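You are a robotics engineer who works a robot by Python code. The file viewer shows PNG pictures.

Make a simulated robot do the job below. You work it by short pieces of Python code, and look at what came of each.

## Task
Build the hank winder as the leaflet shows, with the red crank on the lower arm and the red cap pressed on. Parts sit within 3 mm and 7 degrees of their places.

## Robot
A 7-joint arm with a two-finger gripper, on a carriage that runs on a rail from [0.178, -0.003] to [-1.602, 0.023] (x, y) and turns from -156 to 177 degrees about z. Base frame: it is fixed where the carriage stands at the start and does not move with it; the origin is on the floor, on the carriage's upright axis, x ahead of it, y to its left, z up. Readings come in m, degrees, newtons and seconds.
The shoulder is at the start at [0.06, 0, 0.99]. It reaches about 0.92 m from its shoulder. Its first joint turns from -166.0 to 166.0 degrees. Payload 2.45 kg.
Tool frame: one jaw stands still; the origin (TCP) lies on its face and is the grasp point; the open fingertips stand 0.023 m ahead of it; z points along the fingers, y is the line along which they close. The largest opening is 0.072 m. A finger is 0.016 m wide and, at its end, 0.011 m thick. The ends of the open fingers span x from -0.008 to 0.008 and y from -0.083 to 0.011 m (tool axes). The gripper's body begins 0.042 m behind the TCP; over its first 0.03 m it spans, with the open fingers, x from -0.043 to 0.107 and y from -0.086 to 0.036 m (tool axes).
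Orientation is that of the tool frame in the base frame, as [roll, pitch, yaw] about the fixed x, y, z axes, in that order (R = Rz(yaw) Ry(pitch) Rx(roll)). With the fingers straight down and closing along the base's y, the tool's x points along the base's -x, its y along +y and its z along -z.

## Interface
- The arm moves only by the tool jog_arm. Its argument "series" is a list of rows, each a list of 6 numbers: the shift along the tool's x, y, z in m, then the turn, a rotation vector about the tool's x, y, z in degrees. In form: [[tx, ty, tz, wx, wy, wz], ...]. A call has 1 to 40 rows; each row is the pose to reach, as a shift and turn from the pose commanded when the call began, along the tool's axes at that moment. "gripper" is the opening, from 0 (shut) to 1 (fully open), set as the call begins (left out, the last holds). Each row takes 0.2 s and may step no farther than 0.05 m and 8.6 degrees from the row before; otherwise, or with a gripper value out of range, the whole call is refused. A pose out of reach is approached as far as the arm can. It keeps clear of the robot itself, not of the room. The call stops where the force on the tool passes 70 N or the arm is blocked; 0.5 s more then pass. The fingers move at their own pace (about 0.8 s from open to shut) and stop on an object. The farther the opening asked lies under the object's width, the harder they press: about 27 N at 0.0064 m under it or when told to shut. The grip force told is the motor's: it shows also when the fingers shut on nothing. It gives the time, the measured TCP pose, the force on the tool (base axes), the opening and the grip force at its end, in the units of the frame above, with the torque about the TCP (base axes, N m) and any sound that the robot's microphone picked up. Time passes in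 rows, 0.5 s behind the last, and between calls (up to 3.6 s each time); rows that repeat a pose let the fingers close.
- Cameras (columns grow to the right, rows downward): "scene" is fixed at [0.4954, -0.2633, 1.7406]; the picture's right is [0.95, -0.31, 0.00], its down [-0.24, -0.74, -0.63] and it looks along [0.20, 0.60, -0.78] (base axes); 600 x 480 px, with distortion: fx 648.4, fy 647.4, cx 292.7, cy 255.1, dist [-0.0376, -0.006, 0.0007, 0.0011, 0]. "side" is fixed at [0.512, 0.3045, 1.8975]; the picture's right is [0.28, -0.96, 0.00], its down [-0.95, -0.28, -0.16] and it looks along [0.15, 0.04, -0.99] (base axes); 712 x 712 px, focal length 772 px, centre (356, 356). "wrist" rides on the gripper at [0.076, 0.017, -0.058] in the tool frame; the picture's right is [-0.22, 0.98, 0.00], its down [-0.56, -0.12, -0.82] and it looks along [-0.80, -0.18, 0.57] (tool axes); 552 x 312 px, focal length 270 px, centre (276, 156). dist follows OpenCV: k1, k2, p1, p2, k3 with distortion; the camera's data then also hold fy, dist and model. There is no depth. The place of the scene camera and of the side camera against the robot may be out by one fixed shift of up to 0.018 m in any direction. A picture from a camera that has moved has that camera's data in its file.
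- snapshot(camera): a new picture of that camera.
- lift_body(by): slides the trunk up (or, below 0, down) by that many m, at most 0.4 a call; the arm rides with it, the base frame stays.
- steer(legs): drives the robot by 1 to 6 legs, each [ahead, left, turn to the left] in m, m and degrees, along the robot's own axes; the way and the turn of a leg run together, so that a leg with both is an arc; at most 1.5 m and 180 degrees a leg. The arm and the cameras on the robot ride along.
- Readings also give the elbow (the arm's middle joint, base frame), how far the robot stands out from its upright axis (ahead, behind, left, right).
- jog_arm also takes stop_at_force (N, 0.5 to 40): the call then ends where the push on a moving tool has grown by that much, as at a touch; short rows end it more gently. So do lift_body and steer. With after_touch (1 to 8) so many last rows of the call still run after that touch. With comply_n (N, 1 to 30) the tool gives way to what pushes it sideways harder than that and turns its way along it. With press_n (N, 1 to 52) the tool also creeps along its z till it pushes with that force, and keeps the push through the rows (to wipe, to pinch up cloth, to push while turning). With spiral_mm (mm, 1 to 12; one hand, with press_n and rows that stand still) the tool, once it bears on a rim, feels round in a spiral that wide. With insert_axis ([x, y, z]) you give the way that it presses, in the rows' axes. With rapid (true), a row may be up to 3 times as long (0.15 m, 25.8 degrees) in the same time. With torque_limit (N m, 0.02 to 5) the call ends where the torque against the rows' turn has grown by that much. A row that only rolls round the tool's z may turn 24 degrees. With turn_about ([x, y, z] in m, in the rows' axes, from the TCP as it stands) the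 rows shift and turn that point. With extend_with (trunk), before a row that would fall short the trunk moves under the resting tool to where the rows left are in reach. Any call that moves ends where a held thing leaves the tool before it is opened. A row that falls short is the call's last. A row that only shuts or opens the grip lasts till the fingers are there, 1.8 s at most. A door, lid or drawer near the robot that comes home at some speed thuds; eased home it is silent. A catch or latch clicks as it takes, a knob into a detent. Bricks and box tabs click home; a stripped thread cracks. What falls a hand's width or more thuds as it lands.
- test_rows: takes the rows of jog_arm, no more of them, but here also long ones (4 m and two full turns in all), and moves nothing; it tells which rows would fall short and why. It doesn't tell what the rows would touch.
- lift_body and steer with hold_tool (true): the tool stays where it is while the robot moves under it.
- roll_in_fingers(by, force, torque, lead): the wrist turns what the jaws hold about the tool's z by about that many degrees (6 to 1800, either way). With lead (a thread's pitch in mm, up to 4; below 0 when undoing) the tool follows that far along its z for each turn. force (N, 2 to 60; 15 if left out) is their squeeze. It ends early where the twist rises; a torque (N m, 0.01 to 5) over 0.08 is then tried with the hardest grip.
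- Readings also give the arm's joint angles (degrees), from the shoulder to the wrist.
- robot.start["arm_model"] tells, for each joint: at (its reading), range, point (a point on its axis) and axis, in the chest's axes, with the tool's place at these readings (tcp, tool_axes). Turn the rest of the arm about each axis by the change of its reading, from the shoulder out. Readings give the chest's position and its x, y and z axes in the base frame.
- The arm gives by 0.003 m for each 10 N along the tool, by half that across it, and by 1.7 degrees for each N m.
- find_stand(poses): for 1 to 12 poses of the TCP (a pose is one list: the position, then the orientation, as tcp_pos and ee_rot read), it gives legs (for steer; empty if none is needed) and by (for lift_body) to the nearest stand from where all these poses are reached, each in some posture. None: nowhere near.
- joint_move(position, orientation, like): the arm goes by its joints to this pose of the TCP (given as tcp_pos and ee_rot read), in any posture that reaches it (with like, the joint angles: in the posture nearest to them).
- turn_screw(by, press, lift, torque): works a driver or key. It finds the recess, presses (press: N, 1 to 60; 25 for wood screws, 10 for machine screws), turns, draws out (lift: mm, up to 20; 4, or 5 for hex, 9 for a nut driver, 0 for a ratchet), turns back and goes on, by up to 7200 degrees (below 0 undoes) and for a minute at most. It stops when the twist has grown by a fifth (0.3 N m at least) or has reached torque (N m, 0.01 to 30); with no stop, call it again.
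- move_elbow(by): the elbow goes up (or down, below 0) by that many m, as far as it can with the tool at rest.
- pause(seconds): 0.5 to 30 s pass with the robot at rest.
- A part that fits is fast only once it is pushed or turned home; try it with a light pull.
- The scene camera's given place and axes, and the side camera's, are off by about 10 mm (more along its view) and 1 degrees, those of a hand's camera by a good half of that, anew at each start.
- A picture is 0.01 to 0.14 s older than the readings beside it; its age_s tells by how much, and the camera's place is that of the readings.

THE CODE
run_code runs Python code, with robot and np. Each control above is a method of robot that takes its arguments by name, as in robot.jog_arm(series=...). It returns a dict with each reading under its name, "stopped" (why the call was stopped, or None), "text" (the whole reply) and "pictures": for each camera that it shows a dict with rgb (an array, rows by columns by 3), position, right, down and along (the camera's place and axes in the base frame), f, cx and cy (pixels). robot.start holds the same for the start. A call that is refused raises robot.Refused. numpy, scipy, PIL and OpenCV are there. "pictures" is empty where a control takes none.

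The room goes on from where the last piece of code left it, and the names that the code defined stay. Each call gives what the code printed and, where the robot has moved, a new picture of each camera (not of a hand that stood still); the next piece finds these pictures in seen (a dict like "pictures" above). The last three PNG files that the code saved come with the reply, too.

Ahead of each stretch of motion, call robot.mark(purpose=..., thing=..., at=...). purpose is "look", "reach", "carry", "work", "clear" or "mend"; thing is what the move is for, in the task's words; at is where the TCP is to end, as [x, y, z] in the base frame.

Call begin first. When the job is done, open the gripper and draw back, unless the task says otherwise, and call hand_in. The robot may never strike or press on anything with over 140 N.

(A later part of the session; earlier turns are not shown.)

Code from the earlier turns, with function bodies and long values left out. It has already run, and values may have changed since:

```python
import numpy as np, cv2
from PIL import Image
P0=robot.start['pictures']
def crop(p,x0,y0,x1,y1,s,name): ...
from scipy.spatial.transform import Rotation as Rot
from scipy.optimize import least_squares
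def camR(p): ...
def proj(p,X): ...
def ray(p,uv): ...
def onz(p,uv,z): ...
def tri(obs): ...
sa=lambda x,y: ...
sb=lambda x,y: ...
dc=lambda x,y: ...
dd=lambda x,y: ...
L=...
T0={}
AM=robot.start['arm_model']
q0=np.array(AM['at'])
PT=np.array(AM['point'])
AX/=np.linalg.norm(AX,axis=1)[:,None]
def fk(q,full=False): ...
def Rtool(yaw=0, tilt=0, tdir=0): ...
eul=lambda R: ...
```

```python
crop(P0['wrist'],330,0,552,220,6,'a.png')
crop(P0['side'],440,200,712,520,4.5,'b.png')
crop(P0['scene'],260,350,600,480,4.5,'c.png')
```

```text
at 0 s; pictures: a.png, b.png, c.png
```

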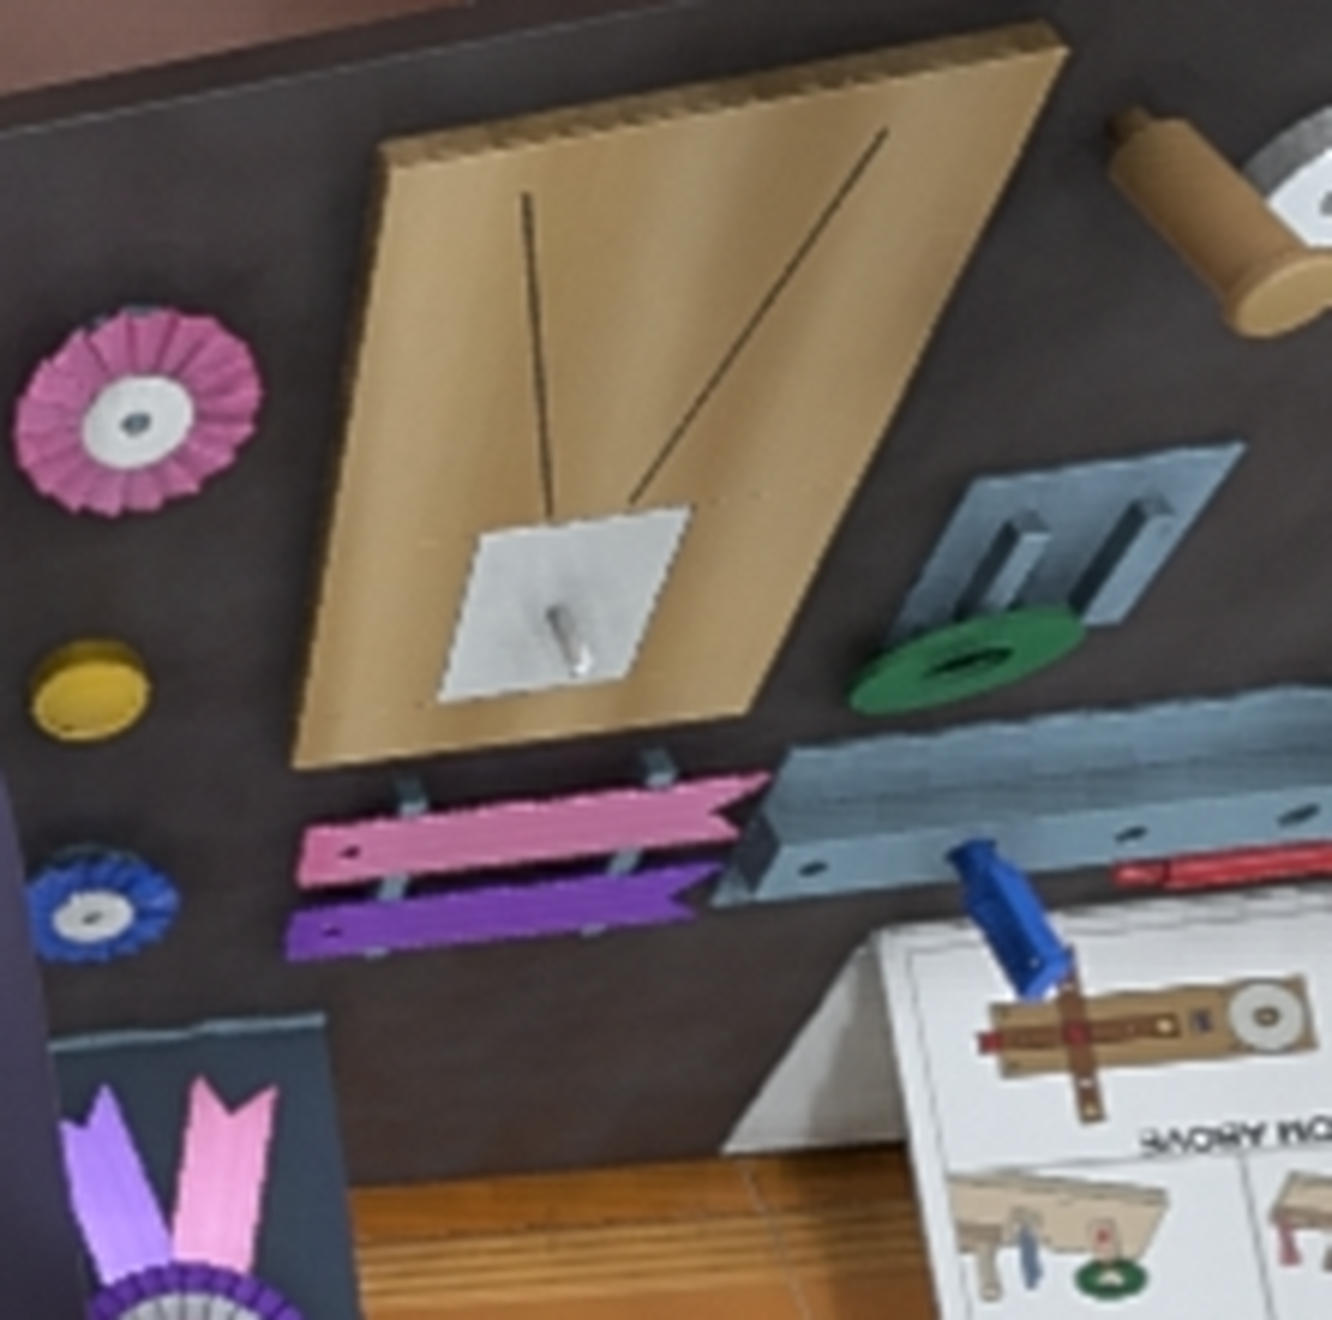

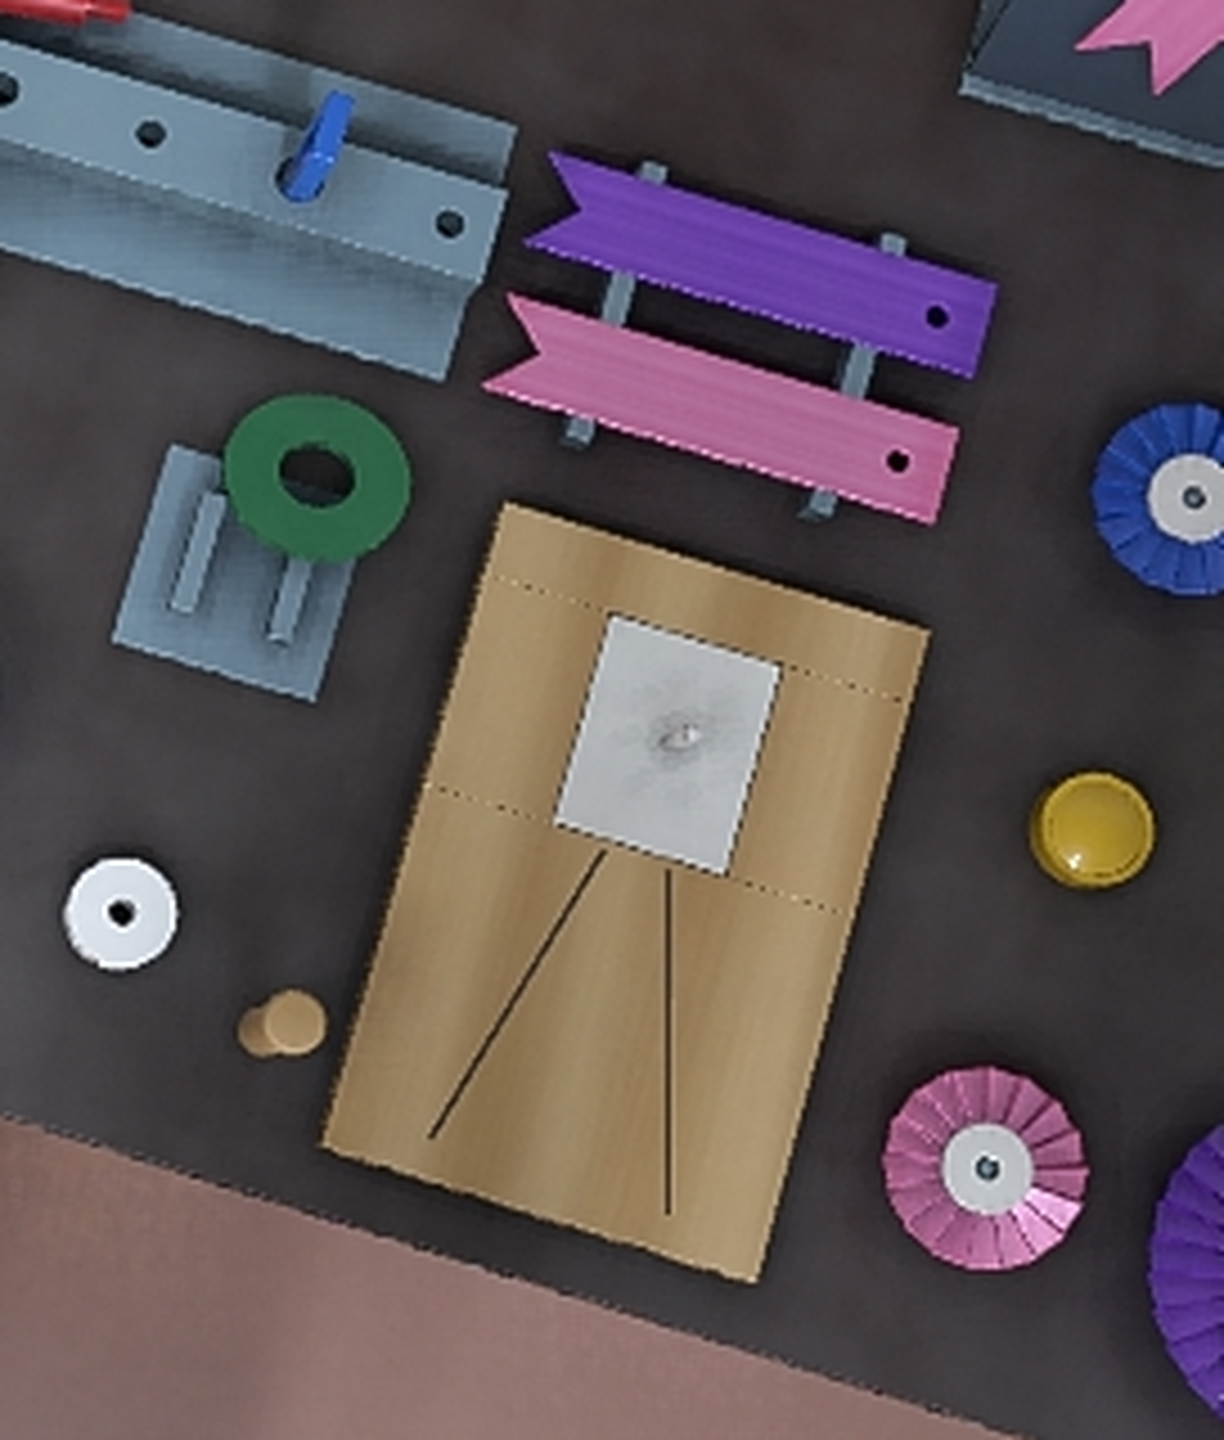

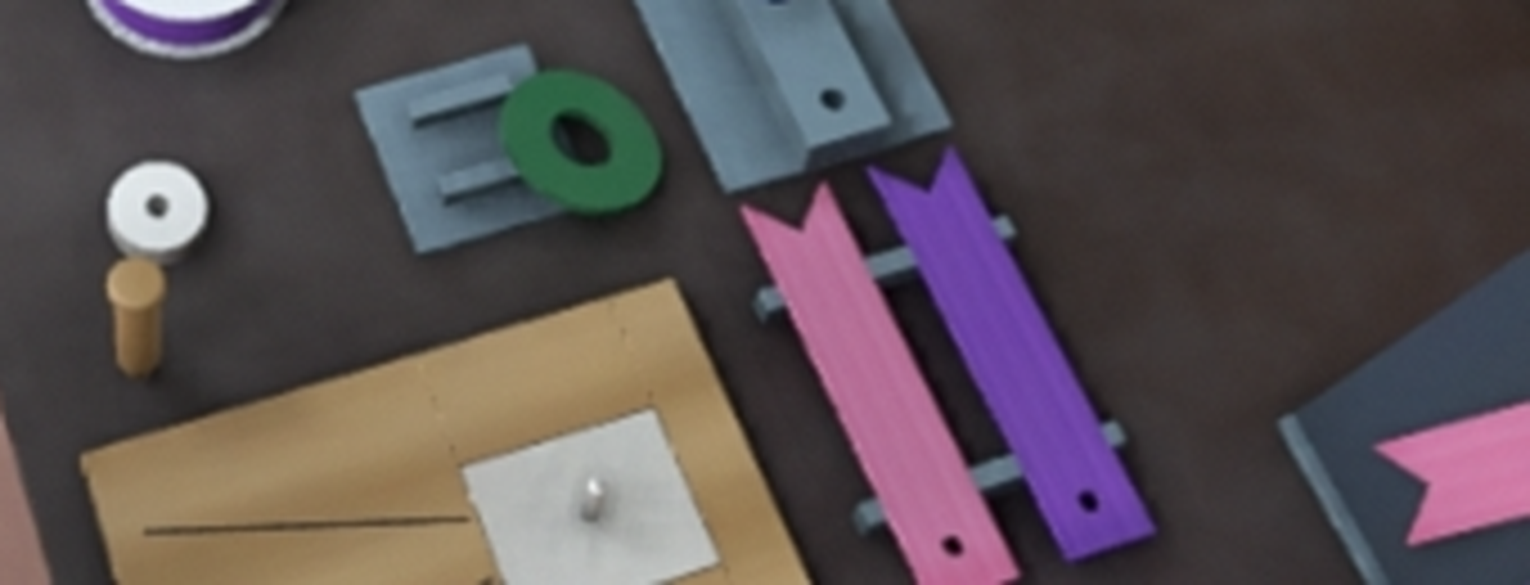

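```python
VIEWS={'scene':P0['scene'],'side':P0['side'],'w0':P0['wrist']}
OBS=[]
for k,(a,b) in L.items():
    s=0.4 if k not in('felt','crtip','axtop','cap','spin','lf1','lf2','bc1','bc2','bc3','bc4') else 0.8
    OBS+= [(k,'scene',a,s),(k,'side',b,s)]
wa=lambda x,y:(330+x/6,y/6); db=lambda x,y:(440+x/4.5,200+y/4.5); sc=lambda x,y:(260+x/4.5,350+y/4.5)
ex={'ln1':(wa(886,128),db(431,1139),sc(145,533)),'ln2':(wa(632,502),db(604,851),sc(469,520)),'ln3':(wa(526,193),db(669,1215),None),
'q1':(wa(692,505),db(555,823),sc(462,467)),'q2':(wa(625,679),db(611,614),sc(653,408)),'q3':(wa(438,704),db(781,665),sc(720,563)),'q4':(wa(480,536),db(727,876),None),
'rb1':(wa(1070,48),db(322,1144),sc(81,456)),'rb2':(wa(746,712),db(505,502),sc(672,278)),'rb3':(wa(293,769),db(931,631),None),'rb4':(wa(388,170),db(757,1283),None),
'ph':(wa(349,851),db(898,461),sc(952,545)),'vh':(wa(331,932),db(937,317),sc(1088,501)),'pk':(wa(136,424),db(988,1168),None),'bl':(wa(92,917),db(1194,497),None)}
for k,(a,b,c) in ex.items():
    OBS+=[(k,'w0',a,.5),(k,'side',b,.5)]
    if c: OBS.append((k,'scene',c,.5))
for k,a in {'fs1':wa(1247,441),'fs2':wa(974,481),'tr1':wa(793,749),'tr2':wa(712,906),'r6':wa(814,868),'r4':wa(1130,834),'r3':wa(1299,815),'lf1':wa(876,930),'pegC':wa(1293,293)}.items(): OBS.append((k,'w0',a,.7))
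LEVEL=[['s1','s2','s3','s4'],['bc1','bc2','bc3','bc4','bhole'],['lo1','lo2','lo4','lo5','up1','up2','up3','up4','up5'],['r1','r2','r3','r4','r6'],['pegA','pegB','pegC'],['ln1','ln2','ln3','rb1','rb2','rb3','rb4'],['fs1','fs2','fs3','tr1','tr2'],['ph','vh'],['lf1','lf2']]
TOOLOBS=[]   # (tool point name, tcp, R, view, uv, sigma)
KNOWN=[]     # (name, axis, value, sigma)
def corr(p,c):
    q=dict(p);R=camR(p);q['position']=p['position']+c[:3]@R
    R2=Rot.from_rotvec(c[3:6]).as_matrix()@R;q['right'],q['down'],q['along']=R2;return q
CAL={'scene':np.zeros(6),'side':np.zeros(6),'w':np.zeros(6)}
kind=lambda v:'w' if v[0]=='w' else ('scene' if v.startswith('scene') else 'side')
def cam(v,p=None): return corr(VIEWS[v] if p is None else p,CAL[kind(v)])
PTS={}
EXTRA=[]
def BA(verbose=True):
    names=sorted({o[0] for o in OBS})
    for n in names:
        if n not in PTS: PTS[n]=tri([(cam(o[1]),o[2]) for o in OBS if o[0]==n])[0]
    idx={n:i for i,n in enumerate(names)}
    byv={}
    for o in OBS: byv.setdefault(o[1],[]).append(o)
    byv={v:(np.array([idx[o[0]] for o in os]),np.array([o[2] for o in os]),np.array([o[3] for o in os]),[o[0] for o in os]) for v,os in byv.items()}
    x0=np.r_[CAL['scene'],CAL['side'],CAL['w'],np.concatenate([PTS[n] for n in names])]
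    def res(x,rep=False):
        C={'scene':x[:6],'side':x[6:12],'w':x[12:18]};X=x[18:].reshape(-1,3);r=[]
        for v,(ii,uv,s,nn) in byv.items():
            e=proj(corr(VIEWS[v],C[kind(v)]),X[ii])-uv;r.append((e/s[:,None]).ravel())
            if rep:
                print(v,'rms',np.sqrt((e**2).mean()).round(2),[(n,tuple(ee.round(1))) for n,ee,ss in zip(nn,e,s) if np.abs(ee).max()>2.2*ss])
        for g in LEVEL:
            z=X[[idx[n] for n in g if n in idx],2];r.append((z-z.mean())/0.0003)
        for n,a,val,s in KNOWN: r.append([(X[idx[n],a]-val)/s])
        for f in EXTRA: r.append(np.ravel(f(C,lambda n:X[idx[n]])))
        for k in('scene','side'): r.append(C[k]/np.r_[.012,.012,.016,[np.radians(.8)]*3])
        r.append(C['w']/np.r_[.004,.004,.005,[np.radians(.45)]*3])
        return np.concatenate(r)
    s=least_squares(res,x0,loss='soft_l1',f_scale=2,x_scale=0.01);x=s.x
    CAL['scene'],CAL['side'],CAL['w']=x[:6],x[6:12],x[12:18]
    for n in names: PTS[n]=x[18:].reshape(-1,3)[idx[n]]
    if verbose:
        res(x,True);sd=np.sqrt(np.diag(np.linalg.inv(s.jac.T@s.jac)))
        for i,k in enumerate(CAL): print(k,(CAL[k][:3]*1e3).round(1),np.degrees(CAL[k][3:]).round(2),'sd',(sd[6*i:6*i+3]*1e3).round(1),np.degrees(sd[6*i+3:6*i+6]).round(2))
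        global SD; SD={n:sd[18:].reshape(-1,3)[idx[n]] for n in names}
BA()
for n in L: print(n,PTS[n].round(4),(SD[n]*1e3).round(1))
```

```text
scene rms 0.15 []
side rms 0.1 []
w0 rms 0.21 []
scene [ 7.8  0.1 -7.8] [ 0.25  0.24 -0.06] sd [5.9 5.9 8.2] [0.23 0.3  0.31]
side [ 4.  -0.9  5.9] [0.85 0.21 0.13] sd [ 7.8  7.8 10.5] [0.32 0.33 0.35]
w [ 0.7 -0.7 -1.5] [-0.08  0.11  0.08] sd [3.8 3.9 4.6] [0.22 0.32 0.28]
bhole [0.7192 0.6373 0.7982] [ 8.3 12.5  8.3]
s1 [0.6855 0.5984 0.7978] [ 7.9 11.8  8.2]
s2 [0.7514 0.5968 0.7978] [ 8.5 11.9  8.2]
s3 [0.6812 0.3574 0.7978] [7.1 8.4 8.2]
s4 [0.7476 0.3564 0.7978] [7.8 8.5 8.2]
sock [0.7172 0.5687 0.8139] [ 8.1 11.4  8.2]
axtop [0.7153 0.4315 0.8459] [7.6 9.5 8.2]
lo1 [0.8751 0.661  0.808 ] [10.1 13.   8.1]
lo2 [0.875  0.6252 0.808 ] [10.  12.5  8.1]
lo3 [0.8734 0.5645 0.8006] [ 9.8 11.6  8.4]
lo4 [0.8732 0.5045 0.808 ] [ 9.6 10.7  8.1]
lo5 [0.8722 0.4689 0.808 ] [ 9.5 10.2  8.1]
up1 [0.9255 0.6604 0.808 ] [10.7 13.1  8.1]
up2 [0.9248 0.6243 0.808 ] [10.6 12.6  8.1]
up3 [0.9241 0.5641 0.808 ] [10.4 11.7  8.1]
up4 [0.9231 0.5039 0.808 ] [10.3 10.8  8.1]
up5 [0.9225 0.4679 0.808 ] [10.2 10.3  8.1]
r1 [0.8962 0.389  0.8023] [9.6 9.2 8.1]
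r2 [0.8954 0.3387 0.8023] [9.5 8.6 8.1]
r3 [0.8943 0.2886 0.8023] [9.4 8.  8.1]
r4 [0.8936 0.2381 0.8023] [9.3 7.4 8.1]
r6 [0.8918 0.1375 0.8023] [9.2 6.4 8.1]
pegA [0.7728 0.5365 0.8503] [ 8.5 10.9  7.4]
pegB [0.832  0.303  0.8503] [8.6 8.  7.4]
pegC [0.6239 0.1276 0.8503] [6.  5.6 7.4]
spin [0.7932 0.3625 0.8533] [8.3 8.7 8. ]
cap [0.8135 0.4624 0.7956] [ 8.9 10.2  8.9]
spool [0.6924 0.278  0.8095] [7.  7.4 8.1]
wash [0.648  0.1793 0.7918] [6.4 6.3 8.3]
felt [0.8024 0.1562 0.7919] [8.2 6.4 8.7]
fs1 [0.733 0.204 0.783] [7.4 6.7 8.3]
fs2 [0.7322 0.1365 0.783 ] [7.2 6.  8.3]
fs3 [0.8012 0.2029 0.783 ] [8.2 6.9 8.3]
tr1 [0.8466 0.1235 0.783 ] [8.6 6.2 8.3]
tr2 [0.9365 0.122  0.783 ] [9.8 6.5 8.3]
crtip [0.9358 0.2553 0.7937] [10.   7.8  8.8]
bc1 [0.6749 0.6823 0.7982] [ 8.1 13.1  8.3]
bc2 [0.7653 0.6806 0.7982] [ 9.  13.2  8.3]
bc3 [0.7594 0.341  0.7982] [8.  8.4 8.3]
bc4 [0.6687 0.3425 0.7982] [7.  8.3 8.3]
lf1 [0.9727 0.191  0.7833] [10.5  7.2  8.6]
lf2 [0.9779 0.6138 0.7833] [11.4 12.7  8.6]
at 0 s; pictures: none, as the robot has not moved
```

```python
def remap(p,X,shape):
    uv=proj(p,X)-0.5
    return cv2.remap(p['rgb'],uv[:,0].reshape(shape).astype('f4'),uv[:,1].reshape(shape).astype('f4'),cv2.INTER_CUBIC)
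def plan(p,x0,x1,y0,y1,z,res=0.0004,grid=0.02):
    # picture: right = -y, up = +x
    ys=np.arange(y1,y0,-res);xs=np.arange(x1,x0,-res);Y,X=np.meshgrid(ys,xs)
    im=remap(p,np.c_[X.ravel(),Y.ravel(),np.full(X.size,z)],X.shape).copy()
    if grid:
        for x in np.arange(np.ceil(x0/grid)*grid,x1,grid):
            r=int(round((x1-x)/res));cv2.line(im,(0,r),(12,r),(255,255,0),1);cv2.putText(im,'%.3f'%x,(14,r+4),0,.4,(255,255,0),1)
        for y in np.arange(np.ceil(y0/grid)*grid,y1,grid):
            c=int(round((y1-y)/res));cv2.line(im,(c,0),(c,12),(255,255,0),1);cv2.putText(im,'%.3f'%y,(c-18,24),0,.4,(255,255,0),1)
    return im
save=lambda im,n:Image.fromarray(im).save(n)
save(plan(cam('side'),0.56,1.02,0.08,0.72,0.80,0.0004),'a.png')
a=PTS['lf2'];b=PTS['lf1'];u=(b-a)/np.linalg.norm(b-a)
d=ray(cam('scene'),(370+397/4,40+62/4));o=cam('scene')['position'];t=((a-o)@u)/(d@u);top=o+t*d;print(top,np.linalg.norm(top-a),np.linalg.norm(b-a))
S,T=np.meshgrid(np.linspace(0,1,1700),np.linspace(1,0,1300))
X=a+S.ravel()[:,None]*(b-a)+T.ravel()[:,None]*(top-a)
save(remap(cam('side'),X,S.shape),'b.png');save(remap(cam('scene'),X,S.shape),'c.png')
```

```text
[1.13053935 0.61188519 1.04427864] 0.30232111482921786 0.42283807179040667
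at 0 s; pictures: a.png, b.png, c.png
```

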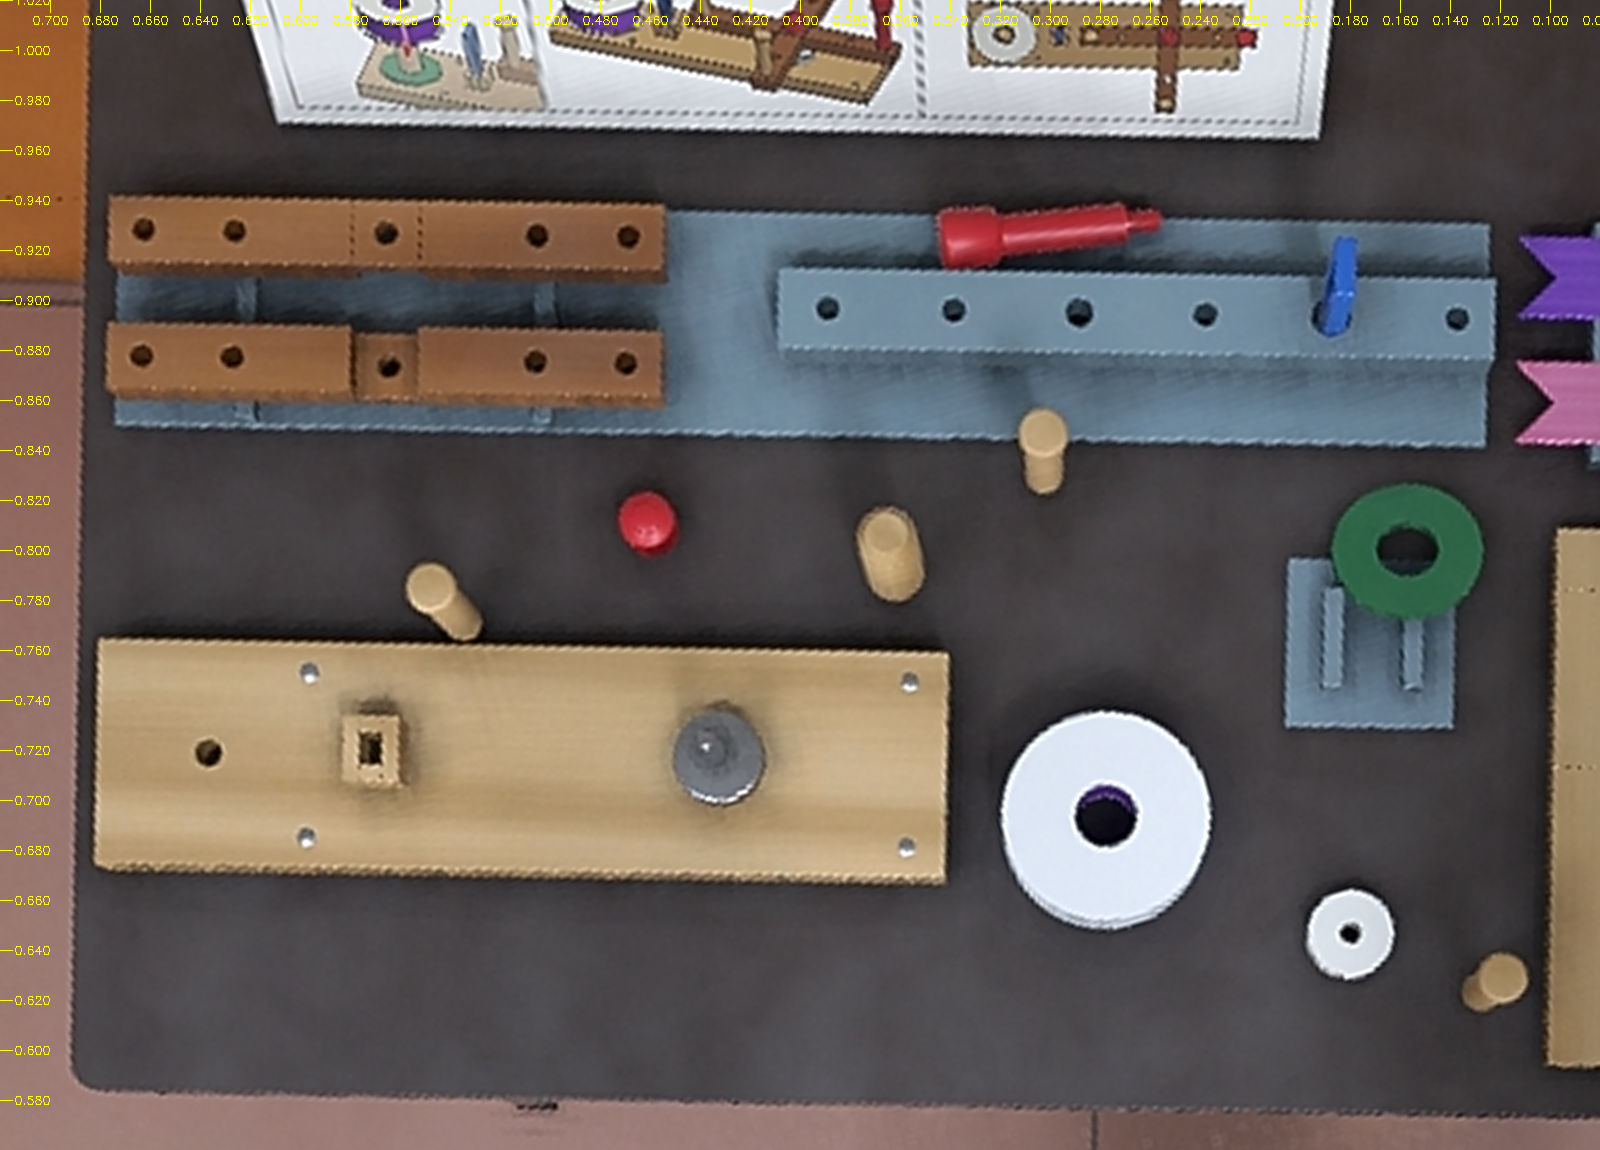

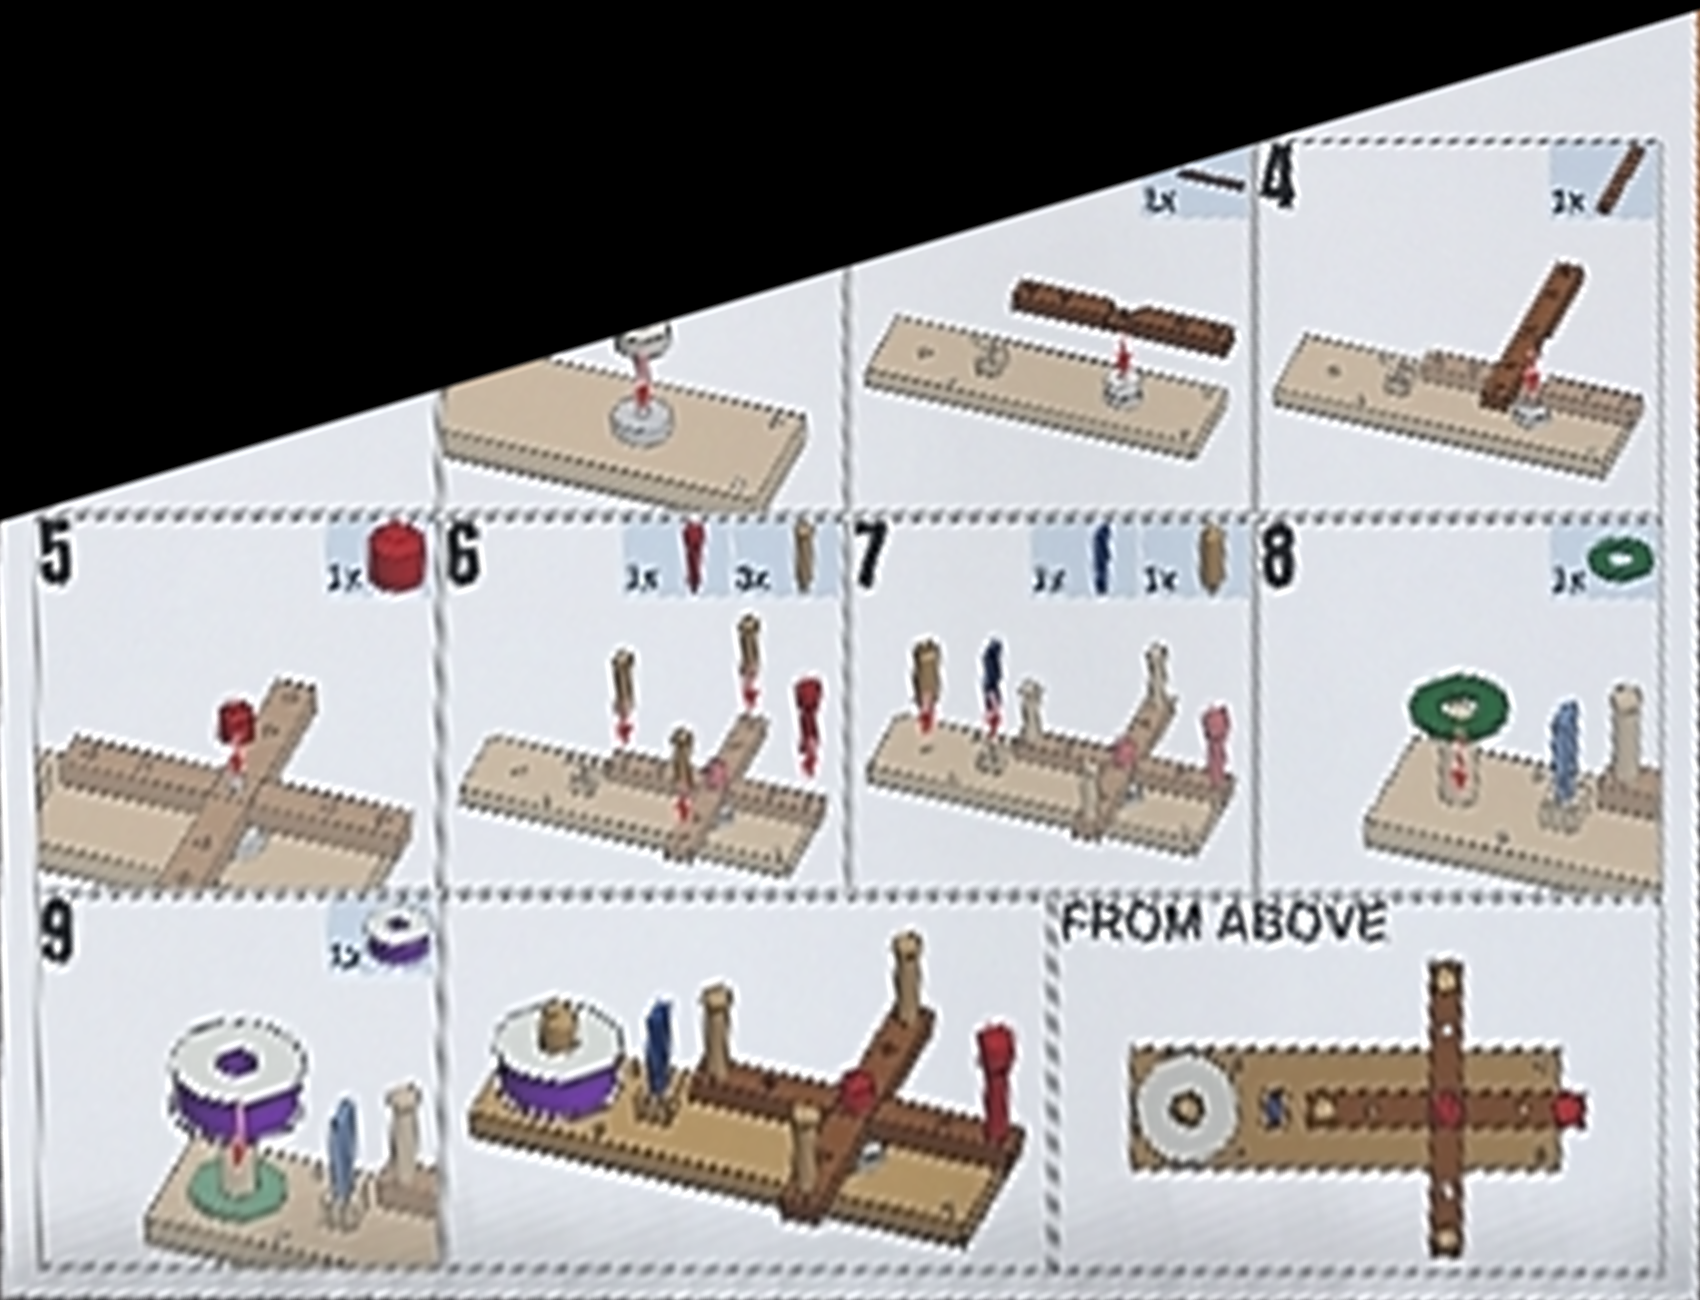

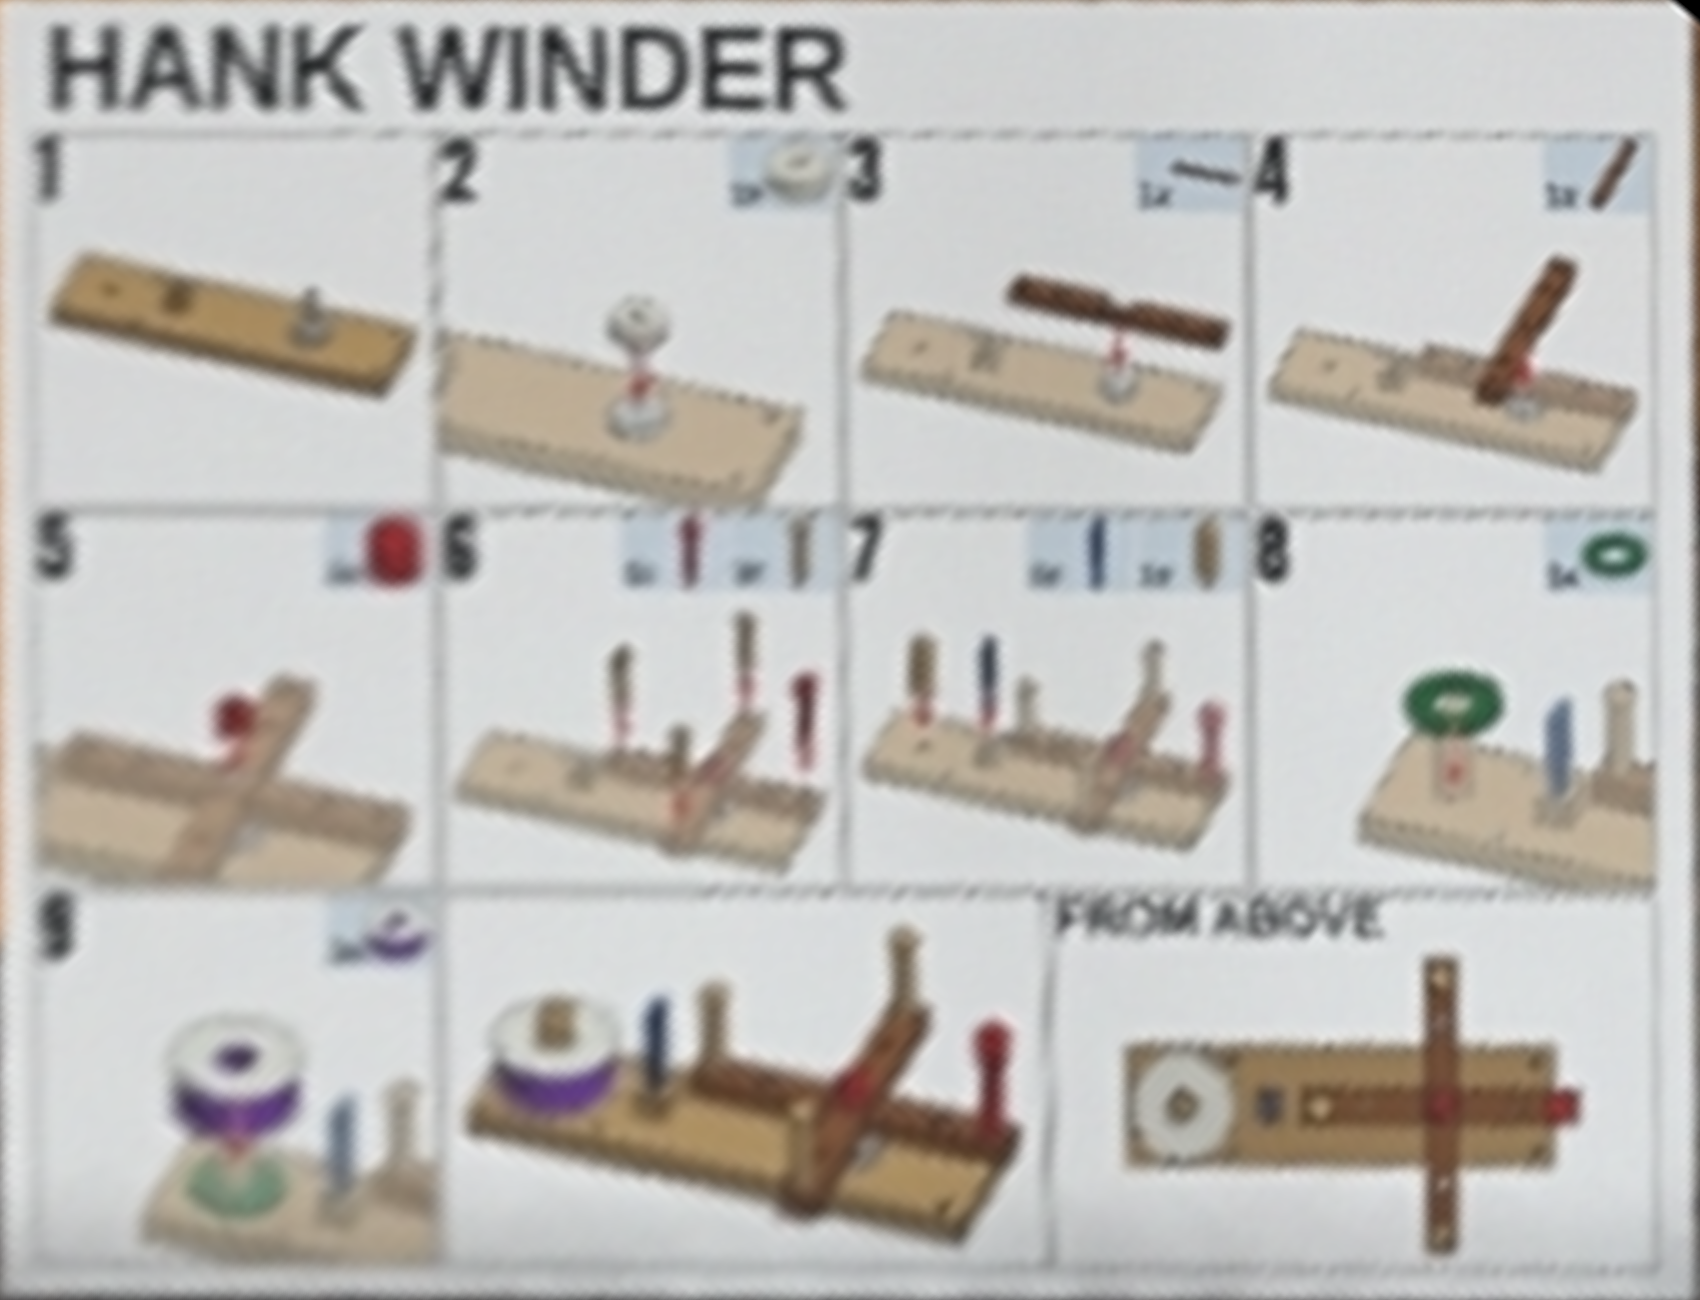

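```python
def pose(r): return np.array(r['tcp_pos']),Rot.from_euler('xyz',r['ee_rot'],degrees=True).as_matrix()
CMD=pose(robot.start)
def rel(p,R,base=None):
    p0,R0=base or CMD
    return list(R0.T@(np.array(p)-p0))+list(np.degrees(Rot.from_matrix(R0.T@R).as_rotvec()))
for d in (0.69,0.70,0.71,0.72,0.73,0.74,0.76):
    r=robot.test_rows(series=[rel([0.06+d,0,0.81],Rtool())]);print(d,r['text'])
print(r.keys())
```

```text
0.69 every row is in reach
0.7 every row is in reach
0.71 every row is in reach
0.72 every row is in reach
0.73 every row is in reach
0.74 would fall short: row 1 (row 1: the arm is stretched; short by 0.007 m and 0.0 degrees; no clear posture reaches the last pose from here; it does with the tool turned by [21.0, -21.0, 0.0] degrees about the base axes; with extend_with the robot looks for a place from which the rows are in reach)
0.76 would fall short: row 1 (row 1: the arm is stretched; short by 0.036 m and 0.0 degrees; no clear posture reaches the last pose from here; it does with the tool turned by [0.0, -30.0, 0.0] degrees about the base axes; with extend_with the robot looks for a place from which the rows are in reach)
dict_keys(['stopped', 'text', 'would fall short', 'pictures'])
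at 0 s; pictures: scene, wrist, side
```

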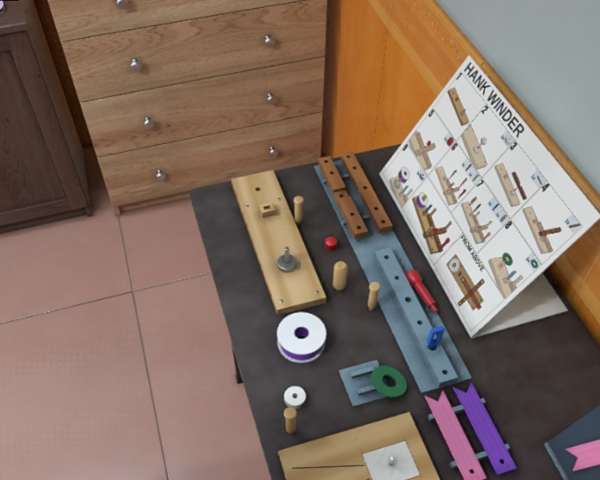

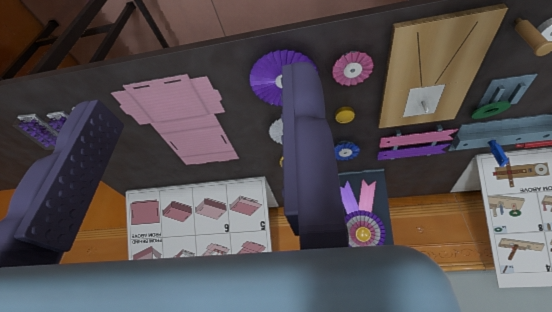

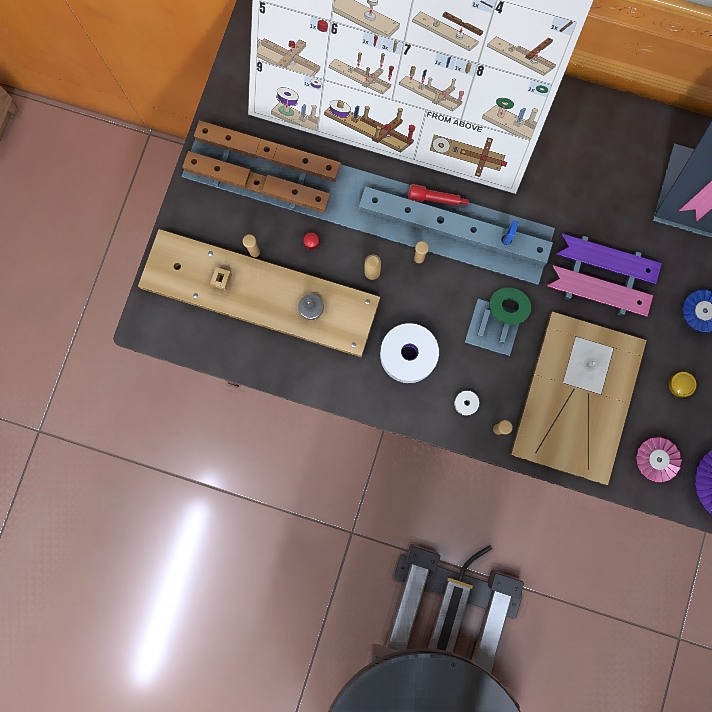

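```python
LAST=robot.start
def show(r):
    global LAST;LAST=r
    print({k:r[k] for k in ('t','stopped','tcp_pos','ee_rot','force','ft_torque','opening','grip_force','joint angles') if k in r})
    for ln in r['text'].split('\n'):
        if not ln.startswith(('t:','tcp_pos','ee_rot','force:','ft_torque','opening','grip_force','joint angles','elbow','trunk travel','robot x','stands out','chest')): print('  >',ln)
    return r
robot.mark(purpose='reach',thing='white spacer',at=[0.648,0.196,0.807])
r=show(robot.steer(legs=[[0.177,-0.0029,0],[0,0,35]]));print(r['text'])
```

```text
{'t': 3.0, 'stopped': None, 'tcp_pos': [0.628, 0.1049, 1.0972], 'ee_rot': [-180.0, 0.0, -144.7], 'force': [-0.4, 0.3, -0.8], 'ft_torque': [-0.02, -0.01, 0.01], 'opening': 0.0721, 'grip_force': 0.2, 'joint angles': [-4.8, 10.8, -34.7, 106.6, -14.7, 76.2, -53.7]}
t: 3.0
tcp_pos: [0.628, 0.1049, 1.0972]
ee_rot: [-180.0, 0.0, -144.7]
force: [-0.4, 0.3, -0.8]
ft_torque: [-0.02, -0.01, 0.01]
opening: 0.0721
grip_force: 0.2
joint angles: [-4.8, 10.8, -34.7, 106.6, -14.7, 76.2, -53.7]
elbow: [0.3196, 0.0834, 1.3809]
trunk travel left (down, up): [-0.473, 0.117]
robot x, y, heading: [0.1752, -0.0022, 35.4]
stands out: [0.497, 1.678, 1.269, 0.26]
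chest position: [0.1755, -0.0021, 0.9898]
chest axes: [[0.8166, 0.5772, -0.0001], [-0.5772, 0.8166, -0.0001], [0.0, 0.0001, 1.0]]
at 3 s; pictures: scene, wrist, side
```

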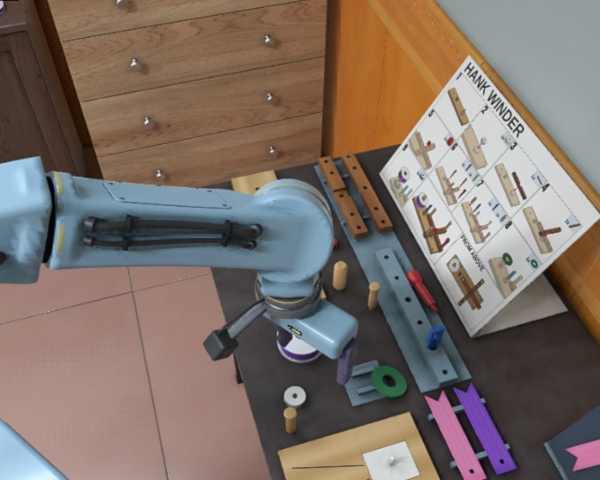

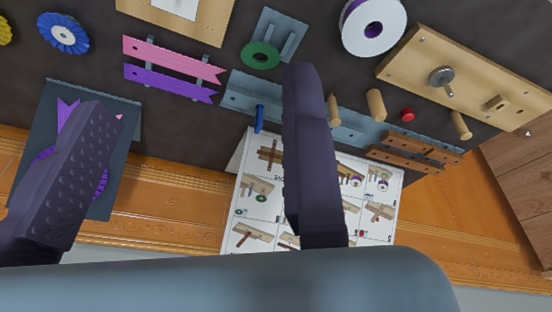

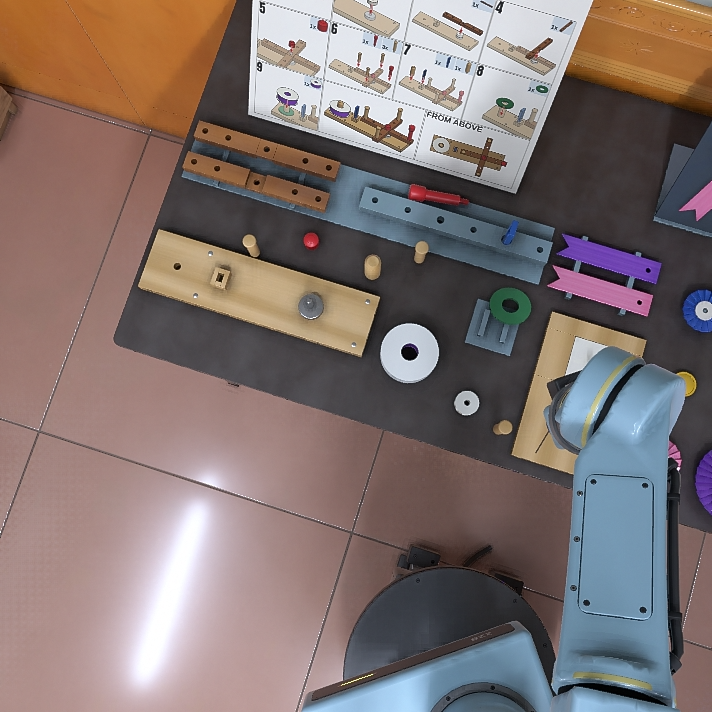

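```python
S1=dict(seen);R1=LAST
crop(S1['scene'],190,250,380,400,7,'a.png')
crop(S1['wrist'],330,0,552,200,7,'b.png')
crop(S1['wrist'],40,0,340,170,5,'c.png')
print(S1['wrist']['position'],camR(S1['wrist']))
```

```text
[0.5584 0.0739 1.1551] [[-0.387   0.922  -0.0019]
 [ 0.529   0.2237  0.8186]
 [ 0.7553  0.3158 -0.5743]]
at 3 s; pictures: a.png, b.png, c.png
```

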